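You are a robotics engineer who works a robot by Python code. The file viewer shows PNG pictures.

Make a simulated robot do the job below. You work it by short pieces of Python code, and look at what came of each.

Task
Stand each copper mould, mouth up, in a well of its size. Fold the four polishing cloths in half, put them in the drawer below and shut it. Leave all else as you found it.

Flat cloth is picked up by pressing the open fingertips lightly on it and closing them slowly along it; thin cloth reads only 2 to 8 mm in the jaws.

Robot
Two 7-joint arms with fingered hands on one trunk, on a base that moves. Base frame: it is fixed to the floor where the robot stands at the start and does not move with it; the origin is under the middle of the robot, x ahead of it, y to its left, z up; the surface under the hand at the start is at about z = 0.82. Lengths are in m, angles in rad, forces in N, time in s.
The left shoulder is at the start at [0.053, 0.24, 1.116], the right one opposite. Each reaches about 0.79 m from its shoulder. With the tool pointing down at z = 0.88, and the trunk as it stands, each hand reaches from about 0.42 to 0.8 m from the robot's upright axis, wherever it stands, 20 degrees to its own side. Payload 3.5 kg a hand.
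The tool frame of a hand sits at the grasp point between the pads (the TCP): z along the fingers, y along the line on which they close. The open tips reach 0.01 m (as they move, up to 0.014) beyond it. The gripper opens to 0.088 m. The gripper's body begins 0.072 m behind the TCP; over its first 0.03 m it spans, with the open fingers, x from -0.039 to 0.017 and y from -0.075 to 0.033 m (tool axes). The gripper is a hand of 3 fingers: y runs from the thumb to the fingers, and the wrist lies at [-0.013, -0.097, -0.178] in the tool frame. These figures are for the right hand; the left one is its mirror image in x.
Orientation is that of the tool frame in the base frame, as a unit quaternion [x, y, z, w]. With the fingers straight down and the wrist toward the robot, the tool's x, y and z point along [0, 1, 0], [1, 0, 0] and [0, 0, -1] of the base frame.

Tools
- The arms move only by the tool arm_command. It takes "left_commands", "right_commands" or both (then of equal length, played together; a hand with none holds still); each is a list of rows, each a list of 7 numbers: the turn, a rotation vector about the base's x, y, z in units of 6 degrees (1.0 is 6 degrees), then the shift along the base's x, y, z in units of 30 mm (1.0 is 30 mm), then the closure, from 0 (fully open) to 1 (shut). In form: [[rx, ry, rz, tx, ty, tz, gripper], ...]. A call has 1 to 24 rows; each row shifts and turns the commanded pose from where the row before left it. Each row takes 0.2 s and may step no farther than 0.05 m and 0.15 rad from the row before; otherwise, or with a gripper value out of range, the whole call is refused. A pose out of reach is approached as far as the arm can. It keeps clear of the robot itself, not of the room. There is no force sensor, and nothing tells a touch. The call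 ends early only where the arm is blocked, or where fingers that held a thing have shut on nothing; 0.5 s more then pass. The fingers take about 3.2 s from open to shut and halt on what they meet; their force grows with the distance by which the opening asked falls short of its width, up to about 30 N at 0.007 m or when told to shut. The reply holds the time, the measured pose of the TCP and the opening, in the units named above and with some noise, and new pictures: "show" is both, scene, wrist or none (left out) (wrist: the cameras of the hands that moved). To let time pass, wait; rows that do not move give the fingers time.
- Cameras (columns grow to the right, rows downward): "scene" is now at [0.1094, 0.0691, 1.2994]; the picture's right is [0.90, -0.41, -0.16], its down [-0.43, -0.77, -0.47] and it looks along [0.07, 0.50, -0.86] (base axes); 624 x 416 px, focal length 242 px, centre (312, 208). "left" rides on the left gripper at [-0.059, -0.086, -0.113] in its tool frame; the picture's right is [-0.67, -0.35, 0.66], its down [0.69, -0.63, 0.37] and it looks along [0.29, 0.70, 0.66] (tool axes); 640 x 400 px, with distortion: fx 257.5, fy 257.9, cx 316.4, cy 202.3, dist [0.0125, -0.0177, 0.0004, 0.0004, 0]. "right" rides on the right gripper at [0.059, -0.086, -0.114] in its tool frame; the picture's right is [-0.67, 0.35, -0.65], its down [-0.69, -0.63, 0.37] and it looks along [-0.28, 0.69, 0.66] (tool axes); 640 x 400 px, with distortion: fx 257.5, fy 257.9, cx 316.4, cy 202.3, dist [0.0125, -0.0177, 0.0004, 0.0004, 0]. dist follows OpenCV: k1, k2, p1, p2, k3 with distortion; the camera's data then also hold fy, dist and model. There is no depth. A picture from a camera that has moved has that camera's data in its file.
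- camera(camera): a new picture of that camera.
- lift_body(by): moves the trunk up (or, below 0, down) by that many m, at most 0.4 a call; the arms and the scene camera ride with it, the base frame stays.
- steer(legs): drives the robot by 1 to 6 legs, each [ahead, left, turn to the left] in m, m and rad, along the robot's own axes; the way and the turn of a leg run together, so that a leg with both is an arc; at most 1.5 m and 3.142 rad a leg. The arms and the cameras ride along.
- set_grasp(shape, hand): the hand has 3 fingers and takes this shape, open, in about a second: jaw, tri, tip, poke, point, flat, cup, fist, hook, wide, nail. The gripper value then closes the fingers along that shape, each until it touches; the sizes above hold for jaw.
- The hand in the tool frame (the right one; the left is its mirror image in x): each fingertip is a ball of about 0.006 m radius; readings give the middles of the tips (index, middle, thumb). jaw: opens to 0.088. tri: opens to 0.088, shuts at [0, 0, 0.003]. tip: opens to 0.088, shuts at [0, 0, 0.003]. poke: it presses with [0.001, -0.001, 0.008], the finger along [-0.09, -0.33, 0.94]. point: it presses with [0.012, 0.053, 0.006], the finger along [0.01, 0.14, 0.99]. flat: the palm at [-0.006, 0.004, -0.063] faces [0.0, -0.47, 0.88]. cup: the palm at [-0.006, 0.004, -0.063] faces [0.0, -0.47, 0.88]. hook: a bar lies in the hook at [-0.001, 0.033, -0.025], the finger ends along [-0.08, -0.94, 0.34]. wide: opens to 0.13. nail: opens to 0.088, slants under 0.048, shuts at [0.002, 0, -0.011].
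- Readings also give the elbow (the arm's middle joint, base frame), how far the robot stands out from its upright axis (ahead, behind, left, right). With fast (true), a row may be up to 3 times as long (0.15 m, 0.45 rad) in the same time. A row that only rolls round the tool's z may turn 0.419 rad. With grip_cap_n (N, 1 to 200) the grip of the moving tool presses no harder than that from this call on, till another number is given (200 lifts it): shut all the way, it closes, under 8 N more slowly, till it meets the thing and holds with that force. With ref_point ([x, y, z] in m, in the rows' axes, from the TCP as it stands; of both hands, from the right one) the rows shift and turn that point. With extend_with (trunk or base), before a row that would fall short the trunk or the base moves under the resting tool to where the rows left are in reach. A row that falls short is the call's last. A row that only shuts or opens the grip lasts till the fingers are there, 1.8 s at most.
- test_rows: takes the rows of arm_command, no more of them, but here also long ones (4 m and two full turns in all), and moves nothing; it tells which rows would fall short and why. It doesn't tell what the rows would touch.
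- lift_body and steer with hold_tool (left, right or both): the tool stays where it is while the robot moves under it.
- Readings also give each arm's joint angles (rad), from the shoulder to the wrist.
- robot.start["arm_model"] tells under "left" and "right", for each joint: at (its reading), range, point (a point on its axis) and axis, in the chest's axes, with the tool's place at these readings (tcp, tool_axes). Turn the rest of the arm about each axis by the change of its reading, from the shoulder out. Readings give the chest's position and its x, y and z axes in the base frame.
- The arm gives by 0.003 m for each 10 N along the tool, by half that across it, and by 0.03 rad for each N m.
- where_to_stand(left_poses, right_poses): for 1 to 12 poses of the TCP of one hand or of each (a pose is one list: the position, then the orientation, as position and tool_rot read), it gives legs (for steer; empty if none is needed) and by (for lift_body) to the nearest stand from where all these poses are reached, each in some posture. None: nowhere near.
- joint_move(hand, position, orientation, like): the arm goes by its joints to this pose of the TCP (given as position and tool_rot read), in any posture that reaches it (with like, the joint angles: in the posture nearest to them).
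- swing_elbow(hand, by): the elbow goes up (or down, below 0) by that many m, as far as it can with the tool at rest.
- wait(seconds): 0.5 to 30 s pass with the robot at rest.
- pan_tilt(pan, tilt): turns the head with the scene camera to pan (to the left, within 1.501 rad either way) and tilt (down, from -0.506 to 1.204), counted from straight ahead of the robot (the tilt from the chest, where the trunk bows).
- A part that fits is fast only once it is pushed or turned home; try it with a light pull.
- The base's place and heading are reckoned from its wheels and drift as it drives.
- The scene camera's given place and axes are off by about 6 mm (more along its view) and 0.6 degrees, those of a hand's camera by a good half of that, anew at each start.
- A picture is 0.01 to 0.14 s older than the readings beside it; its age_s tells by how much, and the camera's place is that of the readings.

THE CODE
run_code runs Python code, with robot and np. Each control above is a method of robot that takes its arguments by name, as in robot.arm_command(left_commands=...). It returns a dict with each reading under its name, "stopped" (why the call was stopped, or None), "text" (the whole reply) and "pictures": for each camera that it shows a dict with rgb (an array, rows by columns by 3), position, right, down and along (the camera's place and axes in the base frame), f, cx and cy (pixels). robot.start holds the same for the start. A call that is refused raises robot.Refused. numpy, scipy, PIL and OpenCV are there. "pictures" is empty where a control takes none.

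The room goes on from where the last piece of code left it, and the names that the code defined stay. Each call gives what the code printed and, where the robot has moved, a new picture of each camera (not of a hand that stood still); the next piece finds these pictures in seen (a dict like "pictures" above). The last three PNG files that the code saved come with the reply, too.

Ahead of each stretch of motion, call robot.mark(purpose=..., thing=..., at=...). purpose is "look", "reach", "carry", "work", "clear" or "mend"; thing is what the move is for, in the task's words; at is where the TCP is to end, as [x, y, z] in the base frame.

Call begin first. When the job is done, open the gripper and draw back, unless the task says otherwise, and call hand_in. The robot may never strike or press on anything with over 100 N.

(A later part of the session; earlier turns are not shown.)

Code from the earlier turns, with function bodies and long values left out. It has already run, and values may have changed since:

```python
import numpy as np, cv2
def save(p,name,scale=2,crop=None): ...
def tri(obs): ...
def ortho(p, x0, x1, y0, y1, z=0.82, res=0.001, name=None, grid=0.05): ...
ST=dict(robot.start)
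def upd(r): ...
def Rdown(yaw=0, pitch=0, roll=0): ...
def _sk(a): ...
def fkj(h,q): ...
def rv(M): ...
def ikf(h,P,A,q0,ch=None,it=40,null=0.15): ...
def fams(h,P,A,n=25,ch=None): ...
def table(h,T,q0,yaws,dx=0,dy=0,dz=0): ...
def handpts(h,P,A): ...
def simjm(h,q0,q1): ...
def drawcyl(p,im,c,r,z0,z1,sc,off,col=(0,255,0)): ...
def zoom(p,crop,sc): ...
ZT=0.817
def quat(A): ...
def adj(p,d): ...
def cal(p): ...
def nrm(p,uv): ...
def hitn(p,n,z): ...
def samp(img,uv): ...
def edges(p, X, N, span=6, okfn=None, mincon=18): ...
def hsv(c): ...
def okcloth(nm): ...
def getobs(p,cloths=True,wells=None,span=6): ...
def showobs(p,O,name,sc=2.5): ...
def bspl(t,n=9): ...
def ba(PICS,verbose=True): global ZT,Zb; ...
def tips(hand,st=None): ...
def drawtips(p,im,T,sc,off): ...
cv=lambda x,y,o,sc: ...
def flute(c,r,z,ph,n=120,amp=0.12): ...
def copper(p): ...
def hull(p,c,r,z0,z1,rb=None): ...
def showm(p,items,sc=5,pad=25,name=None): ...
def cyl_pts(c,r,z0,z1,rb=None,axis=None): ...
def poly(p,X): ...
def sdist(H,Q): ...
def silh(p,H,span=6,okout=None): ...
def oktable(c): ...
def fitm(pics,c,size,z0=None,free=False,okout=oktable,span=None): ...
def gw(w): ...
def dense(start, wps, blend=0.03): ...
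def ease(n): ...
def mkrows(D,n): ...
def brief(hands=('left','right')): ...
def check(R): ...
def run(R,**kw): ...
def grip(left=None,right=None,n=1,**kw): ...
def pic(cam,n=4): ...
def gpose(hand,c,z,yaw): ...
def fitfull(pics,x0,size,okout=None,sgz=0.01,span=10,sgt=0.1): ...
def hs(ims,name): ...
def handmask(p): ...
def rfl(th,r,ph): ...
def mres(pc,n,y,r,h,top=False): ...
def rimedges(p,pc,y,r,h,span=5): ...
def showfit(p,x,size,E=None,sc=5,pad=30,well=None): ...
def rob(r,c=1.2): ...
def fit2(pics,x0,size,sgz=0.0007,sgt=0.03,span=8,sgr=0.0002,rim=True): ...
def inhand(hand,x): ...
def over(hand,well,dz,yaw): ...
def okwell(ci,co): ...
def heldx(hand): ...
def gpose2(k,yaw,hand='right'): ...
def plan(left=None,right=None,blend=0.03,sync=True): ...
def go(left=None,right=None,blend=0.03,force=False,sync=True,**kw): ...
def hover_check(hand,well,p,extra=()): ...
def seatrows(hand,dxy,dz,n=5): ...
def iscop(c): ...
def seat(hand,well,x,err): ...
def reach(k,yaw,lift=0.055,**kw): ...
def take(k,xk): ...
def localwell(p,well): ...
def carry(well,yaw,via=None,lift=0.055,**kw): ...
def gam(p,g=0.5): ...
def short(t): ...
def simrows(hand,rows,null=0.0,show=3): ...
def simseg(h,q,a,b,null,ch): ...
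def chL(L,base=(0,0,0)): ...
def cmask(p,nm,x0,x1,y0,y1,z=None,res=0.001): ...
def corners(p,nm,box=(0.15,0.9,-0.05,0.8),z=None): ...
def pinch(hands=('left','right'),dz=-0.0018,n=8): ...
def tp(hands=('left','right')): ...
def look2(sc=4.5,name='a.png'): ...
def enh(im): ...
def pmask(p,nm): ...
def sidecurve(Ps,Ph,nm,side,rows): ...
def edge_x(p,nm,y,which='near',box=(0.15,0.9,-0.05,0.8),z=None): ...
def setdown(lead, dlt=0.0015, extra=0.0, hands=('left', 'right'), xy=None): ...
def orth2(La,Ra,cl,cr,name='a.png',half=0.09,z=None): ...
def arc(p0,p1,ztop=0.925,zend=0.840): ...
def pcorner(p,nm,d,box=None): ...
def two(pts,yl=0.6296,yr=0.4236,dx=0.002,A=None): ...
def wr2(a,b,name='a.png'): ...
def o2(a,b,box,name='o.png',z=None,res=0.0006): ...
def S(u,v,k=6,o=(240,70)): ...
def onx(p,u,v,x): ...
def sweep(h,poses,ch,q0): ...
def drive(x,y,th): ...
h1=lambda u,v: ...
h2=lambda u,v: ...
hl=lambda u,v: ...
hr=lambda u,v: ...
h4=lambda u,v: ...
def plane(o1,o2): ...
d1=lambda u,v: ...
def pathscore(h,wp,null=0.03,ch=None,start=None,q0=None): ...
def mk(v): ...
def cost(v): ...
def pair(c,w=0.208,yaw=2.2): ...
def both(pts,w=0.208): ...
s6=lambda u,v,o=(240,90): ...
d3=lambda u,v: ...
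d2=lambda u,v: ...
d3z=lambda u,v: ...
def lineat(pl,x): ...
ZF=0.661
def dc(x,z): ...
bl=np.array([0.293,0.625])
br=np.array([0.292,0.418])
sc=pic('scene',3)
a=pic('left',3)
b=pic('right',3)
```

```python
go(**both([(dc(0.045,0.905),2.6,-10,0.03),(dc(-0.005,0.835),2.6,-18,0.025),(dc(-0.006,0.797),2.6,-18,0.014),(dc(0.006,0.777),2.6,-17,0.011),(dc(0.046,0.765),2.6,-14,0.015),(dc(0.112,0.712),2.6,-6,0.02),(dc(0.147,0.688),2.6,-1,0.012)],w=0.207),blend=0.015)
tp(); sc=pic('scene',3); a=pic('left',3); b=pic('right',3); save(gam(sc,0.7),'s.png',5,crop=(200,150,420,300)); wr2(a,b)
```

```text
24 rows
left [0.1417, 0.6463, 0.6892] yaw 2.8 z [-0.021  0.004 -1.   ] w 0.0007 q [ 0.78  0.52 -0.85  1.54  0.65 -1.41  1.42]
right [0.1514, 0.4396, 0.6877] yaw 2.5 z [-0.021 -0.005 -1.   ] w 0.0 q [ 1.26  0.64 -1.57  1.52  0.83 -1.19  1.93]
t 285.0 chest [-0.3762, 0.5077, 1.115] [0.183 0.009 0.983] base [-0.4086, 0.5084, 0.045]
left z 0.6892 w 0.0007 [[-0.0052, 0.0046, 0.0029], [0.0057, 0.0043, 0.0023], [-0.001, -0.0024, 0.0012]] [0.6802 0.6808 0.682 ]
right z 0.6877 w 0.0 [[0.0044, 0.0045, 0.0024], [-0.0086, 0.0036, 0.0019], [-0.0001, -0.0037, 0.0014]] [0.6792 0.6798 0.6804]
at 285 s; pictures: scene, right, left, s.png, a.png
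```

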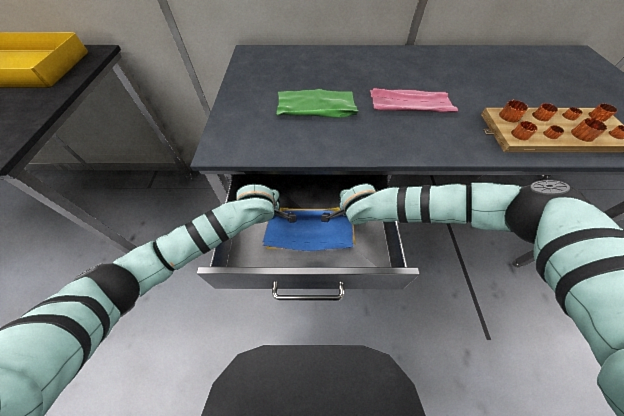

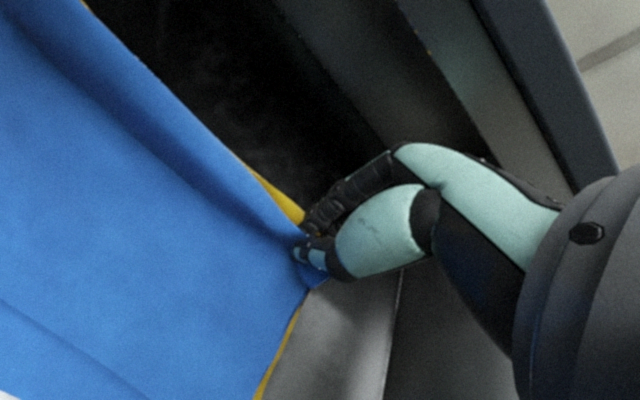

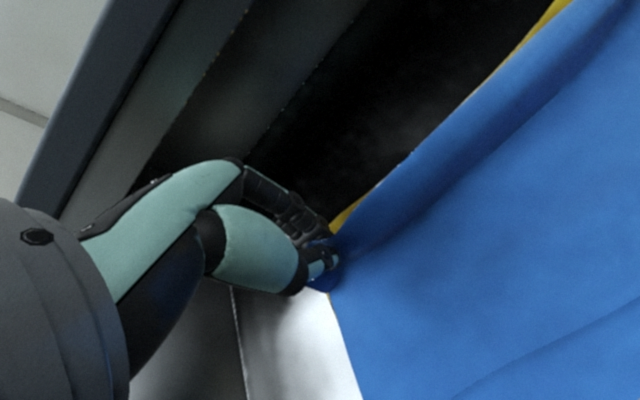

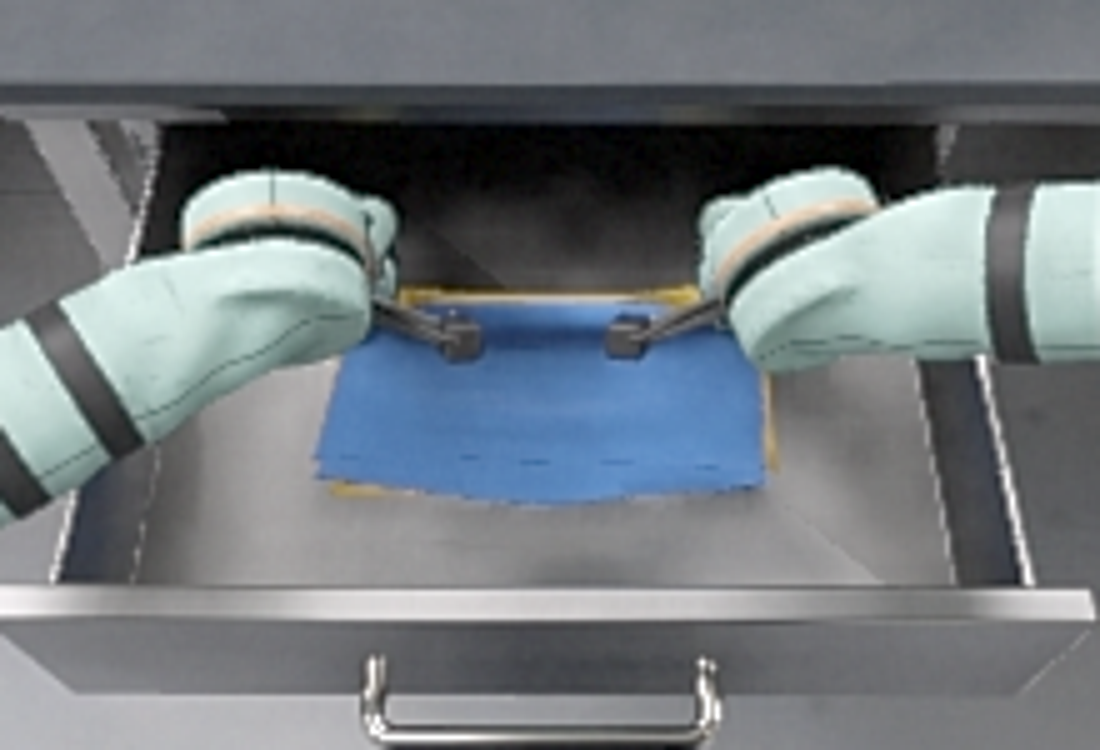

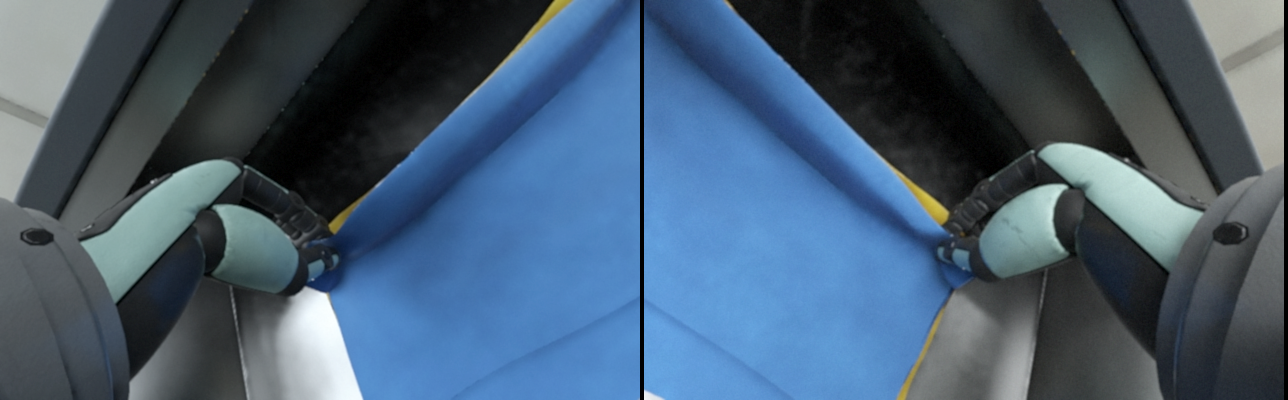

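```python
robot.mark(purpose='clear',thing='polishing cloth',at=[0.15,0.543,0.88])
grip(gw(0.03),gw(0.03))
go(**both([(dc(0.148,0.715),2.6,0,0.02),(dc(0.135,0.80),2.6,0,0.04),(dc(0.15,0.88),2.6,0,0.04)],w=0.207))
Y2=pic('scene',4); save(gam(Y2,0.7),'s.png',5,crop=(200,150,420,300))
ortho(cal(Y2),-0.02,0.22,0.36,0.72,z=ZF+0.008,res=0.0005,name='o.png',grid=0.02)
for bx in (-0.335,-0.325,-0.315):
  for L in (0,-0.03):
    out=[]
    for h,p in (('left',(0.424,0.638)),('right',(0.436,0.44))):
        q,e,m,_=ikf(h,(*p,0.831),Rdown(3,1.5),ST[h+'_joint angles'],chL(L,(bx,0.52,0.055))); out.append((round(e,4),round(q[3],2)))
    print(bx,L,out)
```

```text
left width 0.0318 [[-0.005, 0.0207, 0.003], [0.009, 0.0205, 0.0031], [-0.0005, -0.0228, 0.0019]]
right width 0.0321 [[0.004, 0.0215, 0.0032], [-0.009, 0.0222, 0.0037], [-0.0001, -0.0214, 0.0021]]
7 rows
left [0.145, 0.6465, 0.8803] yaw 2.6 z [-0.004 -0.007 -1.   ] w 0.0316 q [ 0.96  0.6  -0.61  1.88  1.16 -2.03  1.61]
right [0.1549, 0.4394, 0.8803] yaw 2.4 z [ 0.001  0.004 -1.   ] w 0.0316 q [ 1.57  0.88 -1.44  1.87  1.28 -1.48  1.93]
t 288.0 chest [-0.3763, 0.5076, 1.1153] [0.182 0.008 0.983] base [-0.4086, 0.5084, 0.045]
-0.335 0 [(np.float64(0.0227), np.float64(0.48)), (np.float64(0.0164), np.float64(0.39))]
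-0.335 -0.03 [(np.float64(0.0), np.float64(0.36)), (np.float64(0.0), np.float64(0.56))]
-0.325 0 [(np.float64(0.0089), np.float64(0.31)), (np.float64(0.0001), np.float64(0.24))]
-0.325 -0.03 [(np.float64(0.0), np.float64(0.59)), (np.float64(0.0), np.float64(0.71))]
-0.315 0 [(np.float64(0.0), np.float64(0.36)), (np.float64(0.0), np.float64(0.56))]
-0.315 -0.03 [(np.float64(0.0), np.float64(0.73)), (np.float64(0.0), np.float64(0.83))]
at 288 s; pictures: scene, right, left, s.png, o.png
```

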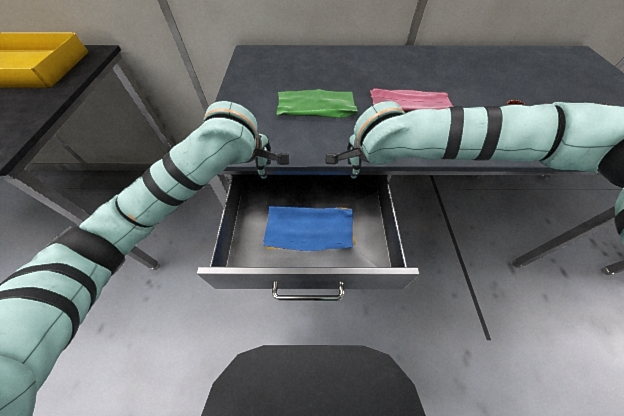

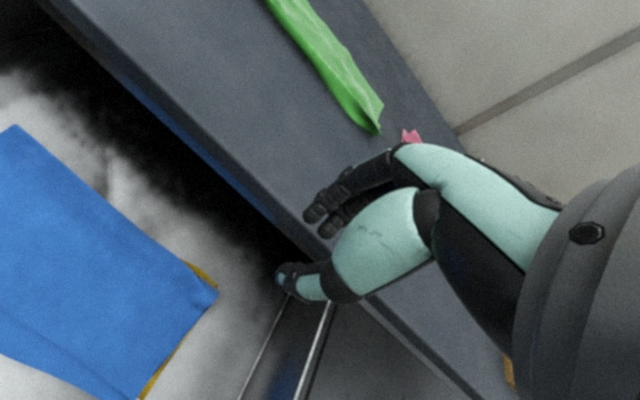

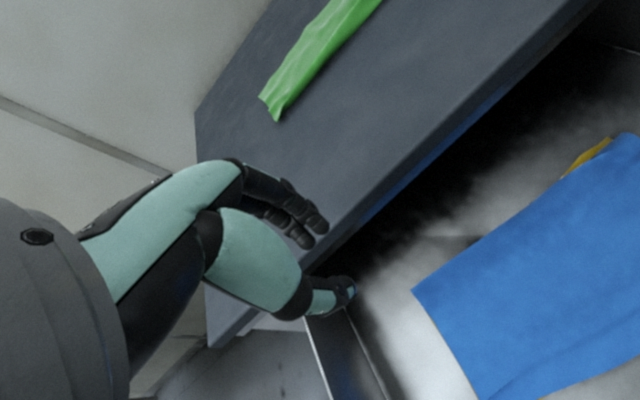

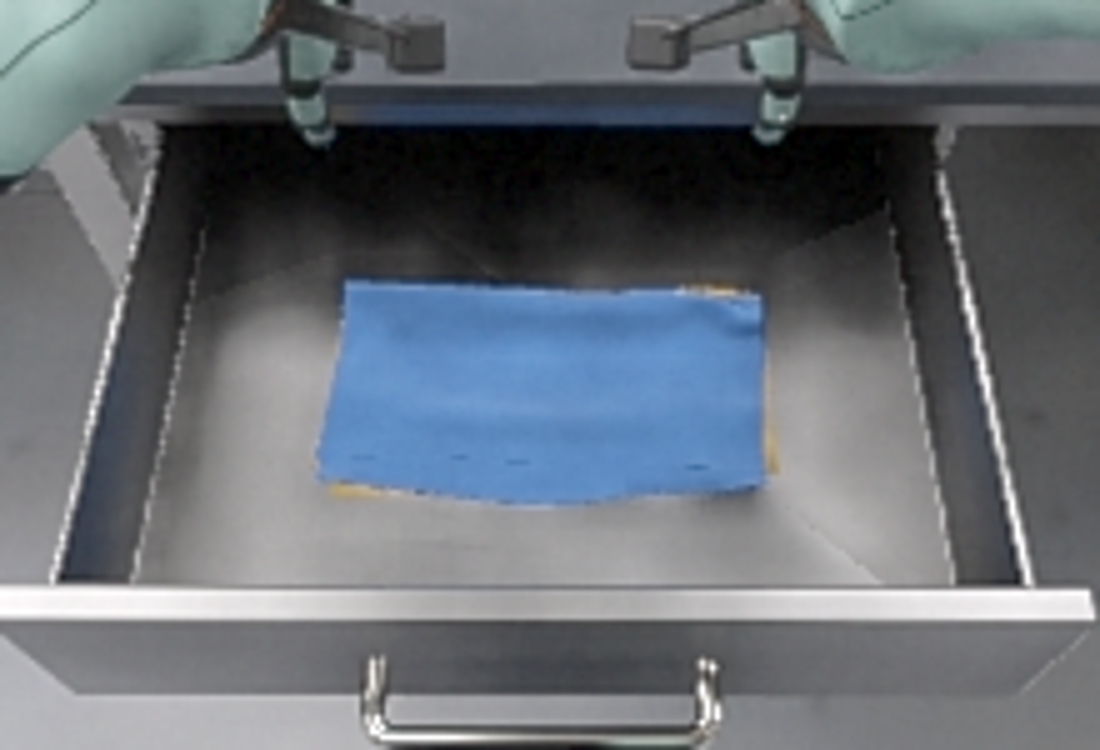

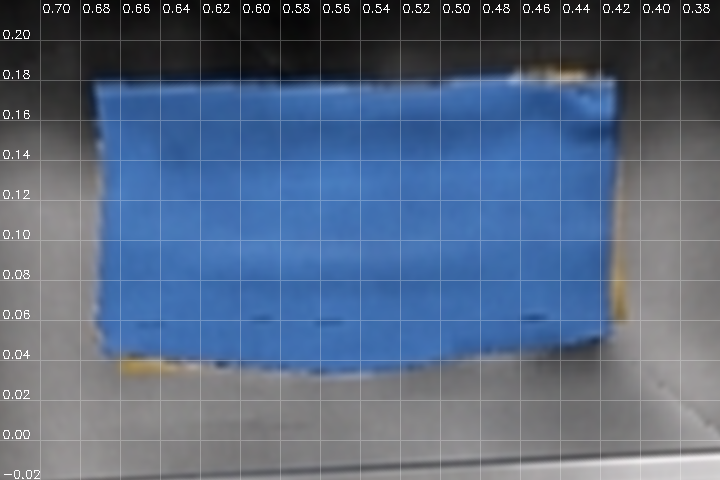

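```python
robot.mark(purpose='reach',thing='polishing cloth',at=[0.43,0.54,0.831])
drive(-0.346,0.516,0.052)
r=upd(robot.lift_body(by=-0.055,hold_tool='both')); print(r['stopped']); brief()
sc=pic('scene',4); a=pic('left',4); b=pic('right',4); o2(a,b,(0.38,0.60,0.36,0.72),z=ZT+0.005); save(sc,'s.png',2)
```

```text
stopped None
left [0.2081, 0.6582, 0.8806] yaw 3.0 z [-0.001 -0.004 -1.   ] w 0.0316 q [ 0.96  0.6  -0.62  1.88  1.16 -2.04  1.61]
right [0.2186, 0.4515, 0.8807] yaw 2.9 z [ 0.001  0.004 -1.   ] w 0.0316 q [ 1.57  0.89 -1.44  1.87  1.28 -1.48  1.94]
t 289.6 chest [-0.3121, 0.5161, 1.1153] [0.182 0.01  0.983] base [-0.3409, 0.5153, 0.056]
None
left [0.2081, 0.6583, 0.8815] yaw 3.0 z [ 0.    -0.006 -1.   ] w 0.0316 q [ 1.13  0.65 -0.54  2.    1.45 -2.33  1.84]
right [0.2181, 0.4515, 0.8817] yaw 2.9 z [ 0.003  0.006 -1.   ] w 0.0316 q [ 1.75  0.99 -1.37  2.    1.47 -1.62  1.99]
t 291.2 chest [-0.2889, 0.5173, 1.0551] [0.262 0.014 0.965] base [-0.3411, 0.5153, 0.056]
at 291 s; pictures: scene, right, left, o.png, s.png
```

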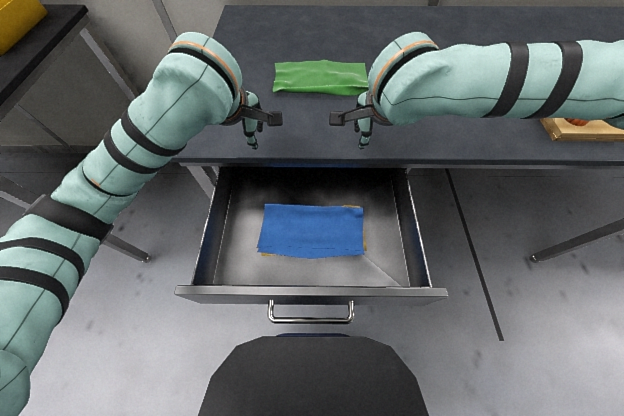

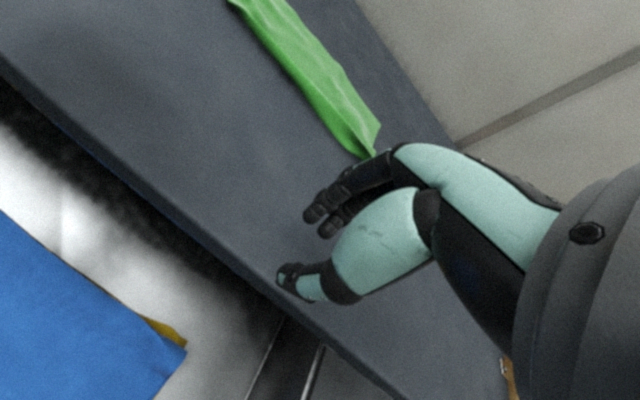

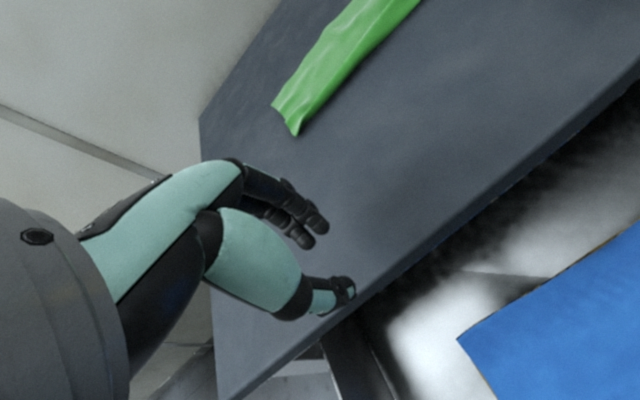

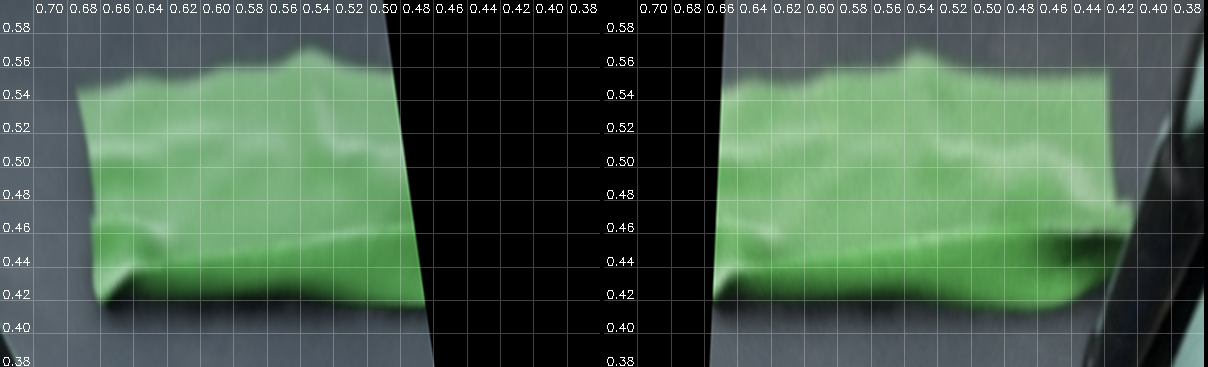

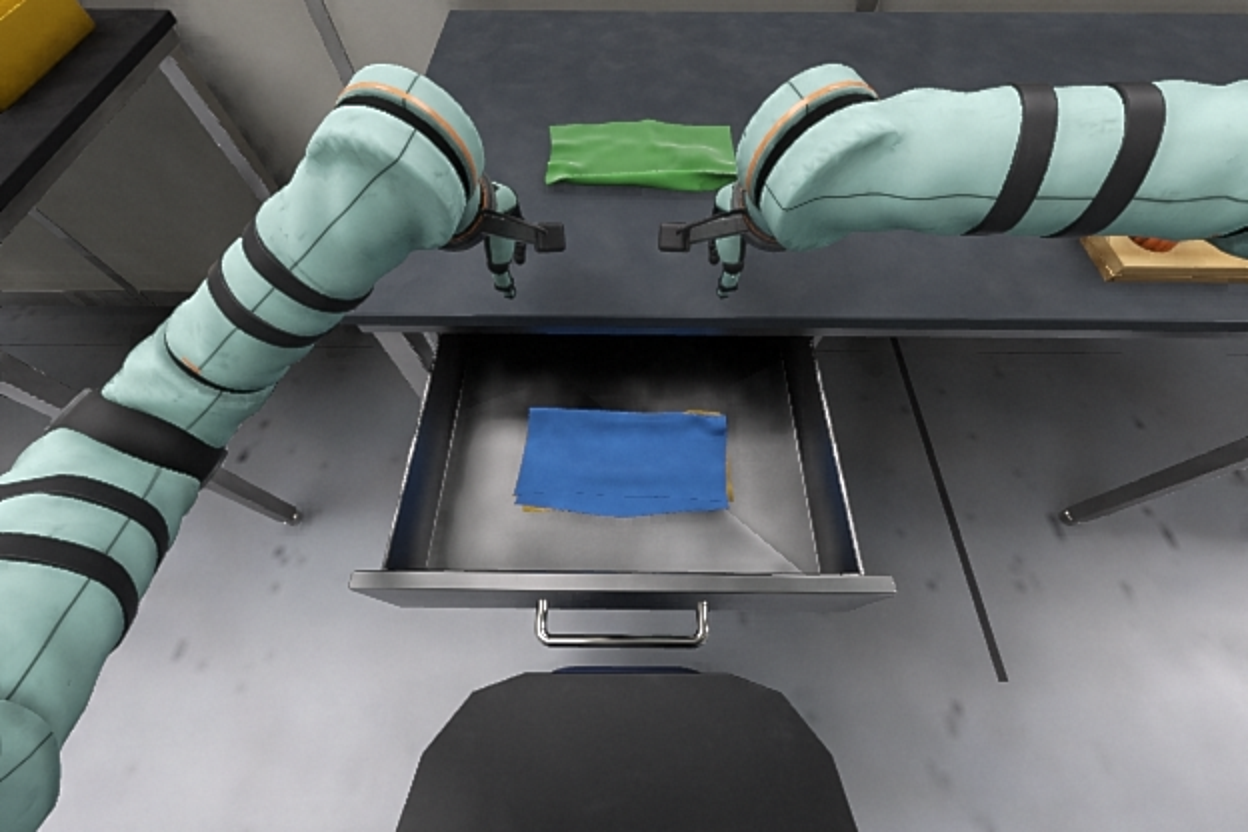

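```python
gl=np.array([0.427,0.638]); gr=np.array([0.433,0.436]); Ag=Rdown(2.0,1.5)
go(left=[((0.40,0.64,0.878),Ag,gw(0.04),None),((*gl,0.855),Ag,None,0.02)],right=[((0.407,0.438,0.878),Ag,gw(0.04),None),((*gr,0.855),Ag,None,0.02)],blend=0.02)
tp(); a=pic('left',4); b=pic('right',4); orth2(a,b,gl,gr,name='o.png',z=ZT+0.005,half=0.07); look2(4)
```

```text
8 rows
left [0.4279, 0.6381, 0.8541] yaw 2.1 z [ 0.025 -0.002 -1.   ] w 0.04 q [ 1.58  0.32 -0.61  0.66  0.95 -1.35  0.91]
right [0.4346, 0.4352, 0.8544] yaw 1.9 z [ 0.025 -0.002 -1.   ] w 0.0396 q [ 1.7   0.56 -1.25  0.82  1.4  -1.18  1.08]
t 293.8 chest [-0.2871, 0.5172, 1.055] [0.263 0.014 0.965] base [-0.3411, 0.5153, 0.056]
left z 0.8541 w 0.04 [[-0.0042, 0.0253, 0.0033], [0.0095, 0.0261, 0.0031], [0.0003, -0.027, 0.0017]] [0.8455 0.8456 0.8457]
right z 0.8544 w 0.0396 [[0.0049, 0.0259, 0.0025], [-0.0086, 0.0254, 0.0035], [-0.0001, -0.0257, 0.0024]] [0.8465 0.8456 0.8453]
at 294 s; pictures: scene, right, left, o.png, a.png
```

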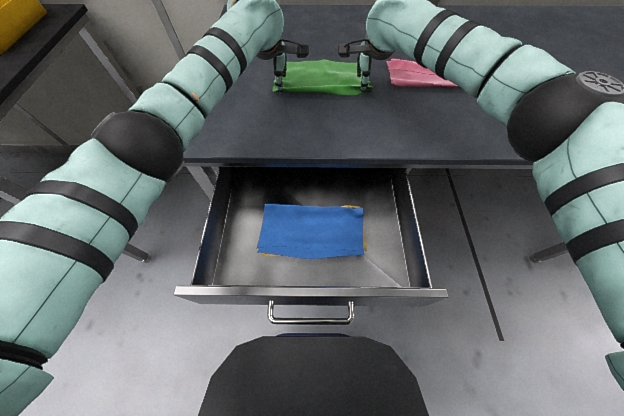

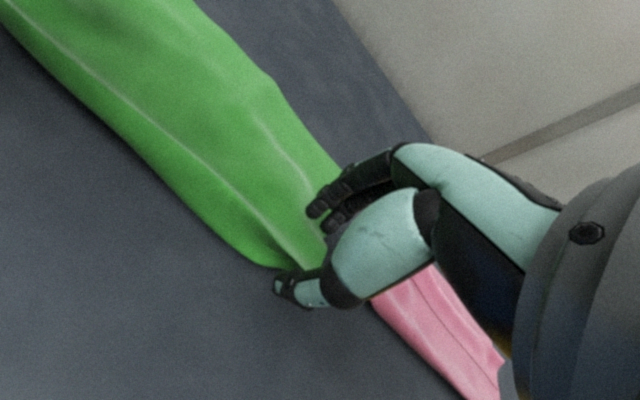

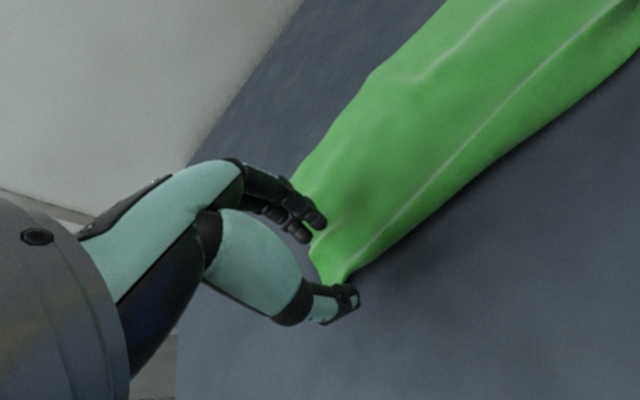

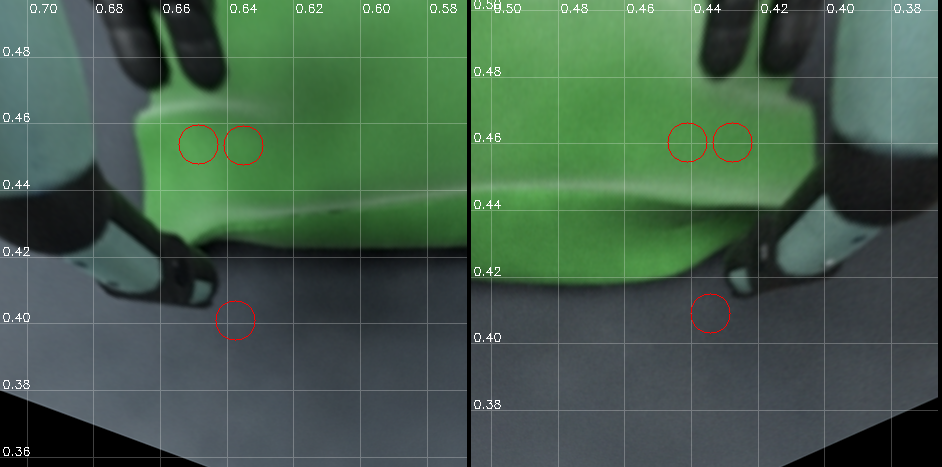

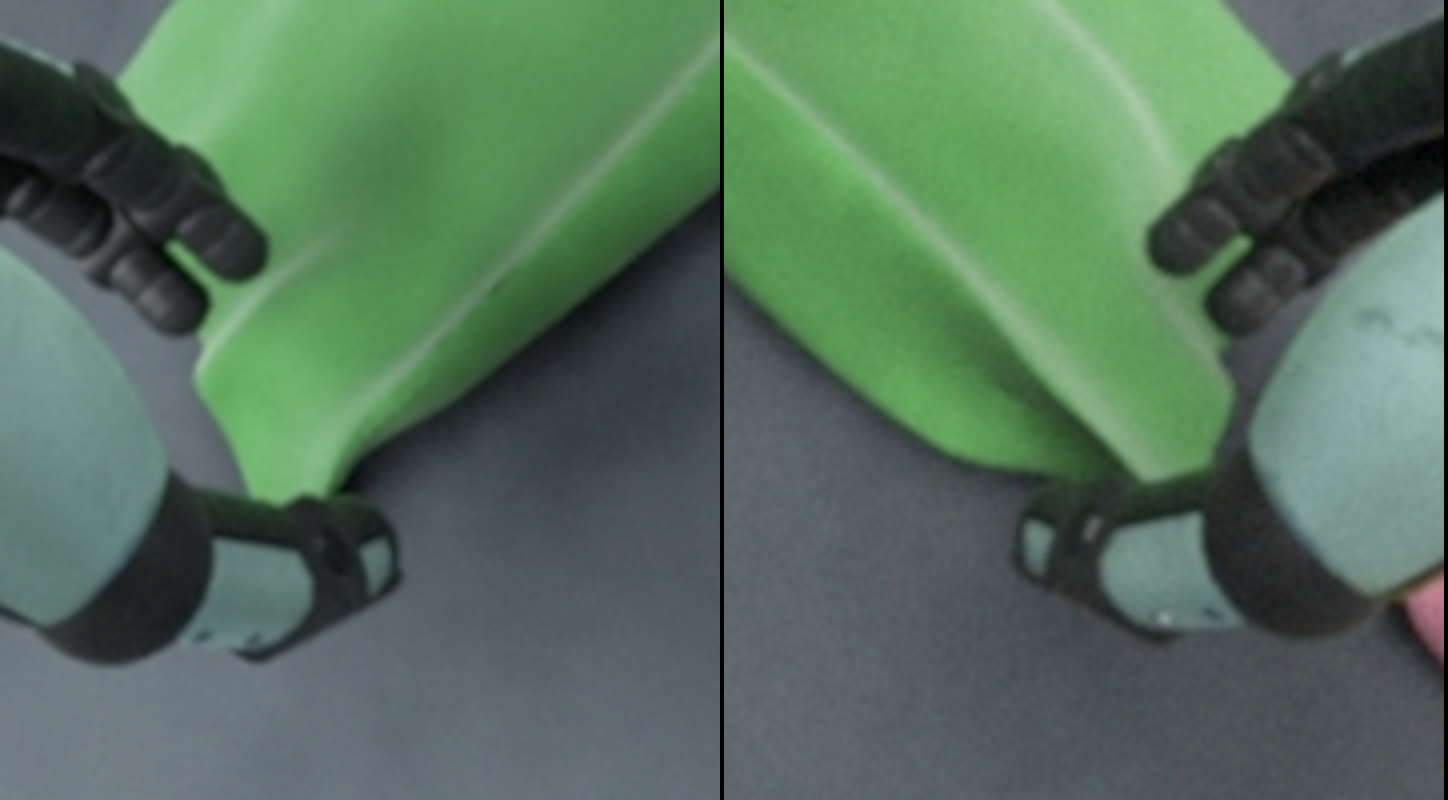

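```python
gl=np.array([0.427,0.637]); gr=np.array([0.434,0.451])
go(left=[((*gl,0.845),Ag,None,0.012),((*gl,0.8316),None,None,0.006)],right=[((*gr,0.847),Ag,None,0.012),((*gr,0.833),None,None,0.006)],blend=0.004); tp()
grip(gw(0.016),gw(0.016)); tp(); a,b=look2()
```

```text
5 rows
left [0.4268, 0.6369, 0.8321] yaw 2.1 z [ 0.025  0.006 -1.   ] w 0.04 q [ 1.56  0.3  -0.63  0.64  0.92 -1.3   0.9 ]
right [0.4334, 0.4514, 0.8326] yaw 1.9 z [ 0.023  0.006 -1.   ] w 0.0396 q [ 1.68  0.5  -1.25  0.76  1.37 -1.14  1.08]
t 295.1 chest [-0.2877, 0.5174, 1.0551] [0.262 0.014 0.965] base [-0.3411, 0.5153, 0.056]
left z 0.8321 w 0.04 [[-0.0042, 0.0253, 0.0033], [0.009, 0.0257, 0.0027], [0.0003, -0.027, 0.0017]] [0.8234 0.8241 0.8237]
right z 0.8326 w 0.0396 [[0.0049, 0.0259, 0.0025], [-0.0098, 0.0247, 0.0035], [-0.0001, -0.0257, 0.0024]] [0.8247 0.8236 0.8236]
left width 0.0109 [[-0.0057, 0.0106, 0.0021], [0.0082, 0.0092, 0.0015], [-0.0013, -0.0043, -0.0005]]
right width 0.0139 [[0.0051, 0.0067, 0.0009], [-0.0099, 0.0081, 0.0015], [0.0006, -0.0047, -0.0009]]
left z 0.8321 w 0.0109 [[-0.0057, 0.0106, 0.0021], [0.0082, 0.0092, 0.0015], [-0.0013, -0.0043, -0.0005]] [0.8242 0.8249 0.8265]
right z 0.8331 w 0.0139 [[0.0051, 0.0067, 0.0009], [-0.0099, 0.0081, 0.0015], [0.0006, -0.0047, -0.0009]] [0.8264 0.8257 0.8279]
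at 297 s; pictures: scene, right, left, a.png
```

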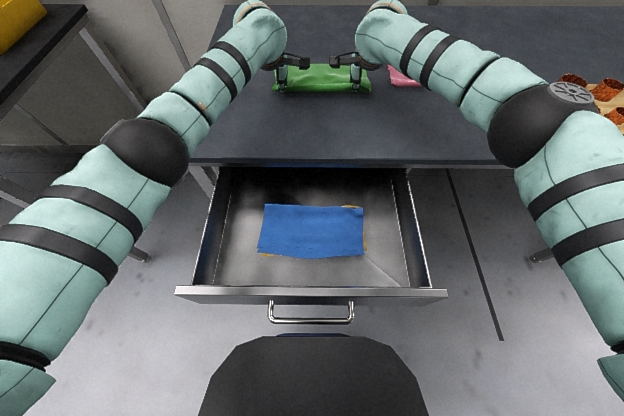

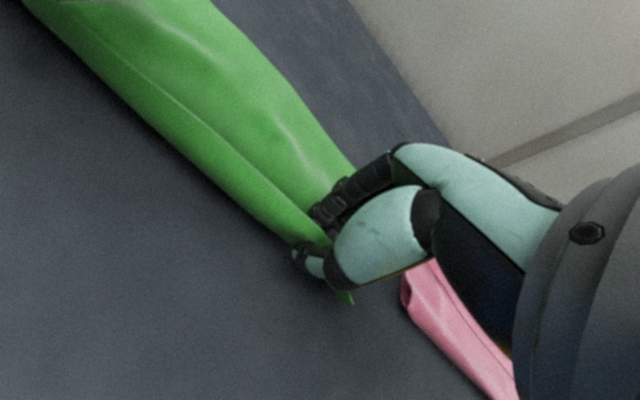

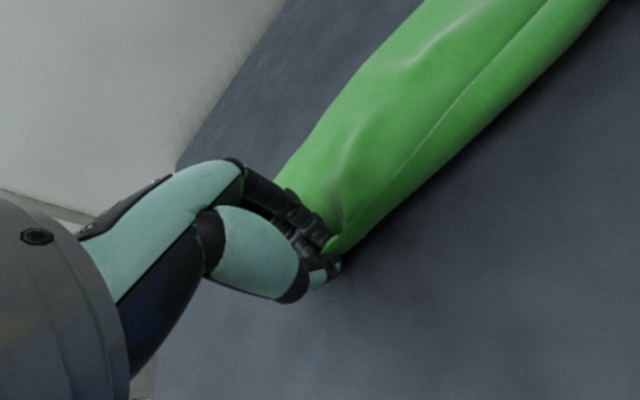

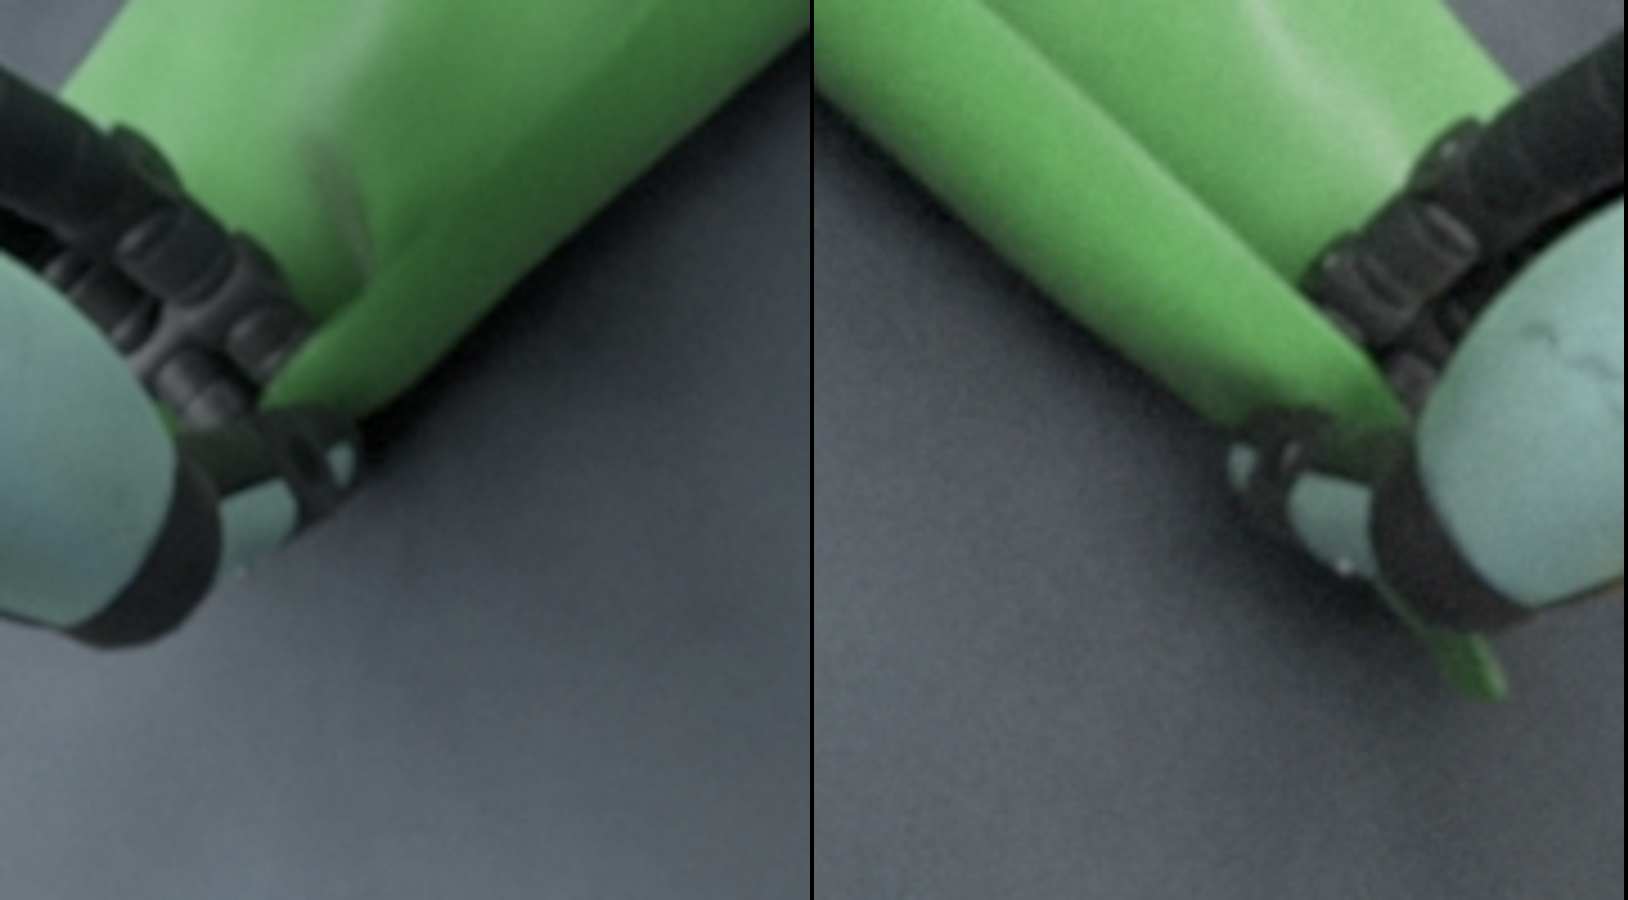

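```python
grip(1,1); tp()
robot.mark(purpose='carry',thing='polishing cloth',at=[0.15,0.543,0.70])
go(left=[((gl[0],gl[1],0.862),Rdown(2),None,0.009)],right=[((gr[0],gr[1],0.862),Rdown(2),None,0.009)]); tp(); a,b=look2()
```

```text
left width 0.0046 [[-0.0054, 0.0068, 0.0024], [0.0084, 0.0073, 0.0025], [-0.0002, -0.0054, 0.0011]]
right width 0.0034 [[0.0045, 0.005, 0.0018], [-0.0095, 0.0033, 0.001], [-0.0002, -0.0031, -0.0001]]
left z 0.8318 w 0.0046 [[-0.0054, 0.0068, 0.0024], [0.0084, 0.0073, 0.0025], [-0.0002, -0.0054, 0.0011]] [0.8235 0.8235 0.8246]
right z 0.8336 w 0.0034 [[0.0045, 0.005, 0.0018], [-0.0095, 0.0033, 0.001], [-0.0002, -0.0031, -0.0001]] [0.826  0.8266 0.8276]
5 rows
left [0.4273, 0.6372, 0.8616] yaw 1.5 z [ 0.001 -0.004 -1.   ] w 0.0032 q [ 1.61  0.3  -0.58  0.62  0.97 -1.38  0.88]
right [0.4346, 0.4507, 0.8615] yaw 1.9 z [ 0.004 -0.001 -1.   ] w 0.0 q [ 1.73  0.5  -1.22  0.73  1.43 -1.22  1.05]
t 300.1 chest [-0.2871, 0.5173, 1.055] [0.263 0.014 0.965] base [-0.3411, 0.5153, 0.056]
left z 0.8616 w 0.0032 [[-0.0054, 0.0068, 0.0024], [0.0075, 0.006, 0.0022], [-0.0002, -0.0054, 0.0011]] [0.8532 0.8534 0.8545]
right z 0.8615 w 0.0 [[0.0054, 0.0045, 0.0038], [-0.0088, 0.0005, 0.0015], [0.0013, -0.0017, 0.001]] [0.8517 0.854  0.8545]
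at 300 s; pictures: scene, right, left, a.png
```

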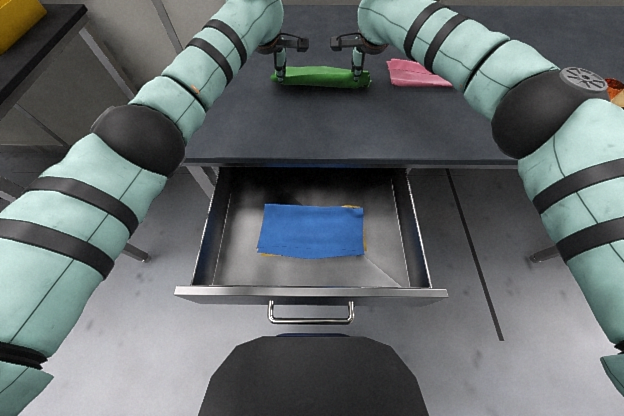

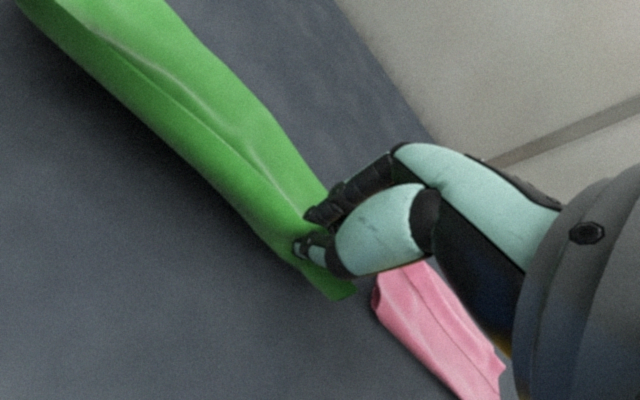

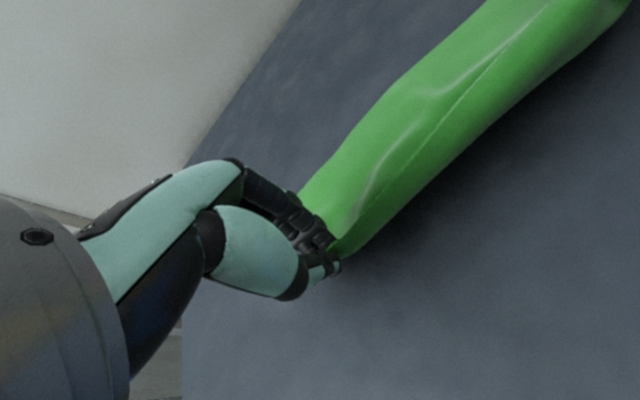

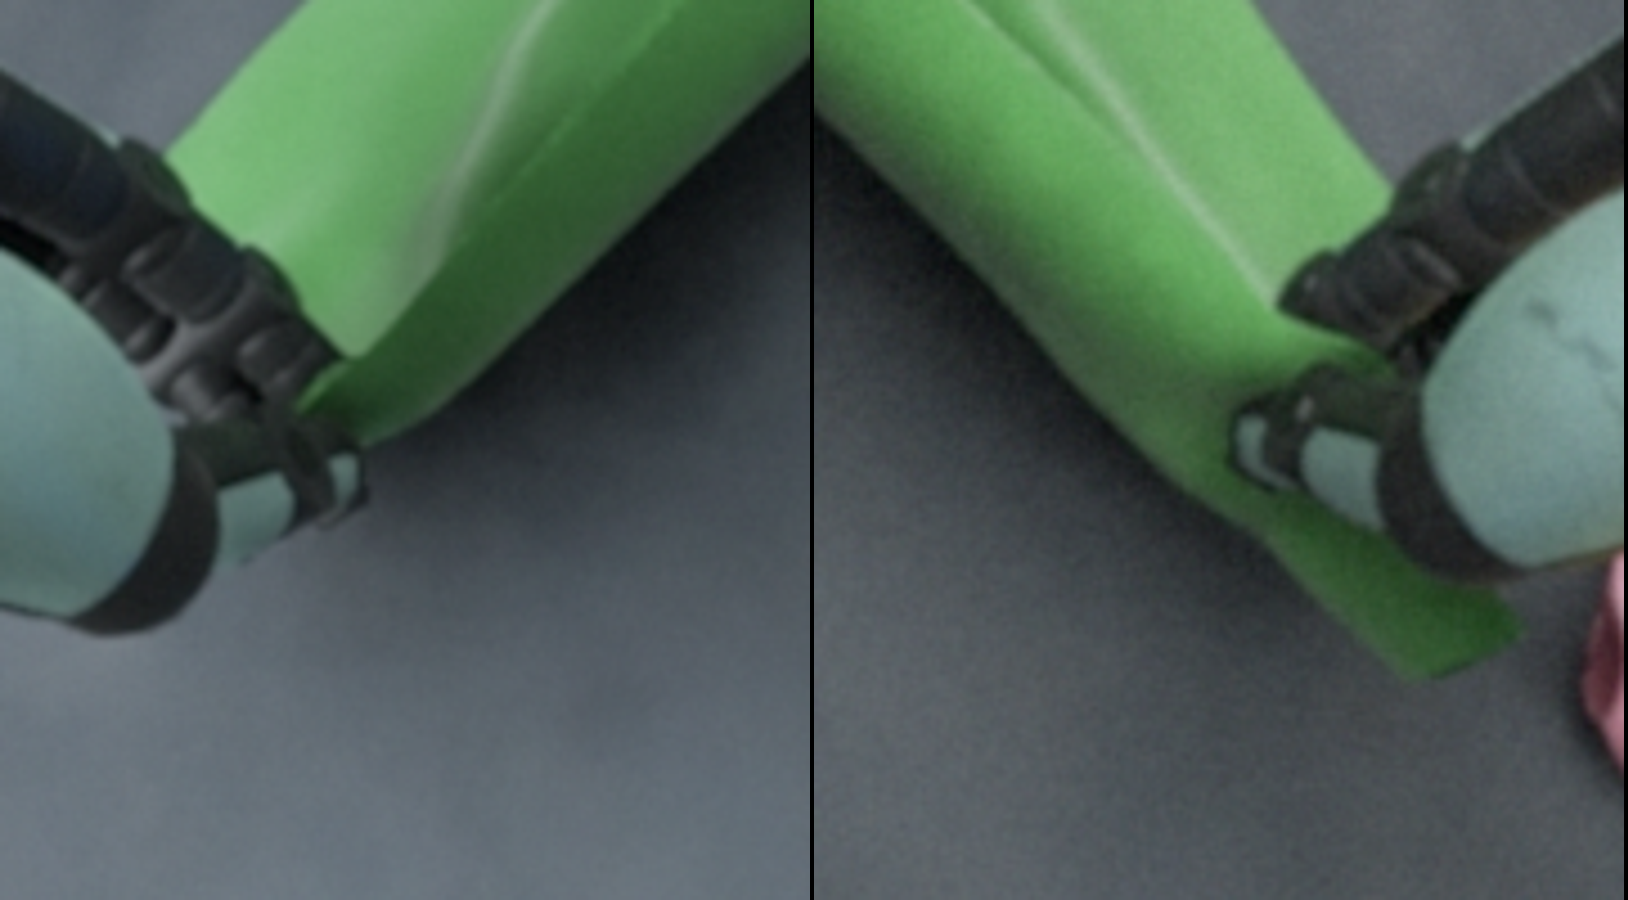

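```python
WG=0.188
go(**both([((0.415,0.544,0.93),2.2,0,0.025),((0.385,0.545,0.982),2.4,0,0.025),((0.27,0.548,0.98),2.6,0,0.03)],w=WG))
sc=pic('scene',4); a=pic('left',3); b=pic('right',3); save(gam(sc,0.7),'s.png',6,crop=(235,20,405,140)); wr2(a,b)
```

```text
10 rows
left [0.2654, 0.6419, 0.9798] yaw 3.0 z [ 0.001  0.01  -1.   ] w 0.0025 q [ 1.43  0.56 -0.47  1.69  1.59 -2.46  1.79]
right [0.2733, 0.4538, 0.9797] yaw 2.5 z [-0.006 -0.006 -1.   ] w 0.0 q [ 1.91  0.95 -1.27  1.71  1.72 -1.69  1.74]
t 303.3 chest [-0.2877, 0.5172, 1.0548] [0.263 0.014 0.965] base [-0.3411, 0.5153, 0.056]
at 304 s; pictures: scene, right, left, s.png, a.png
```

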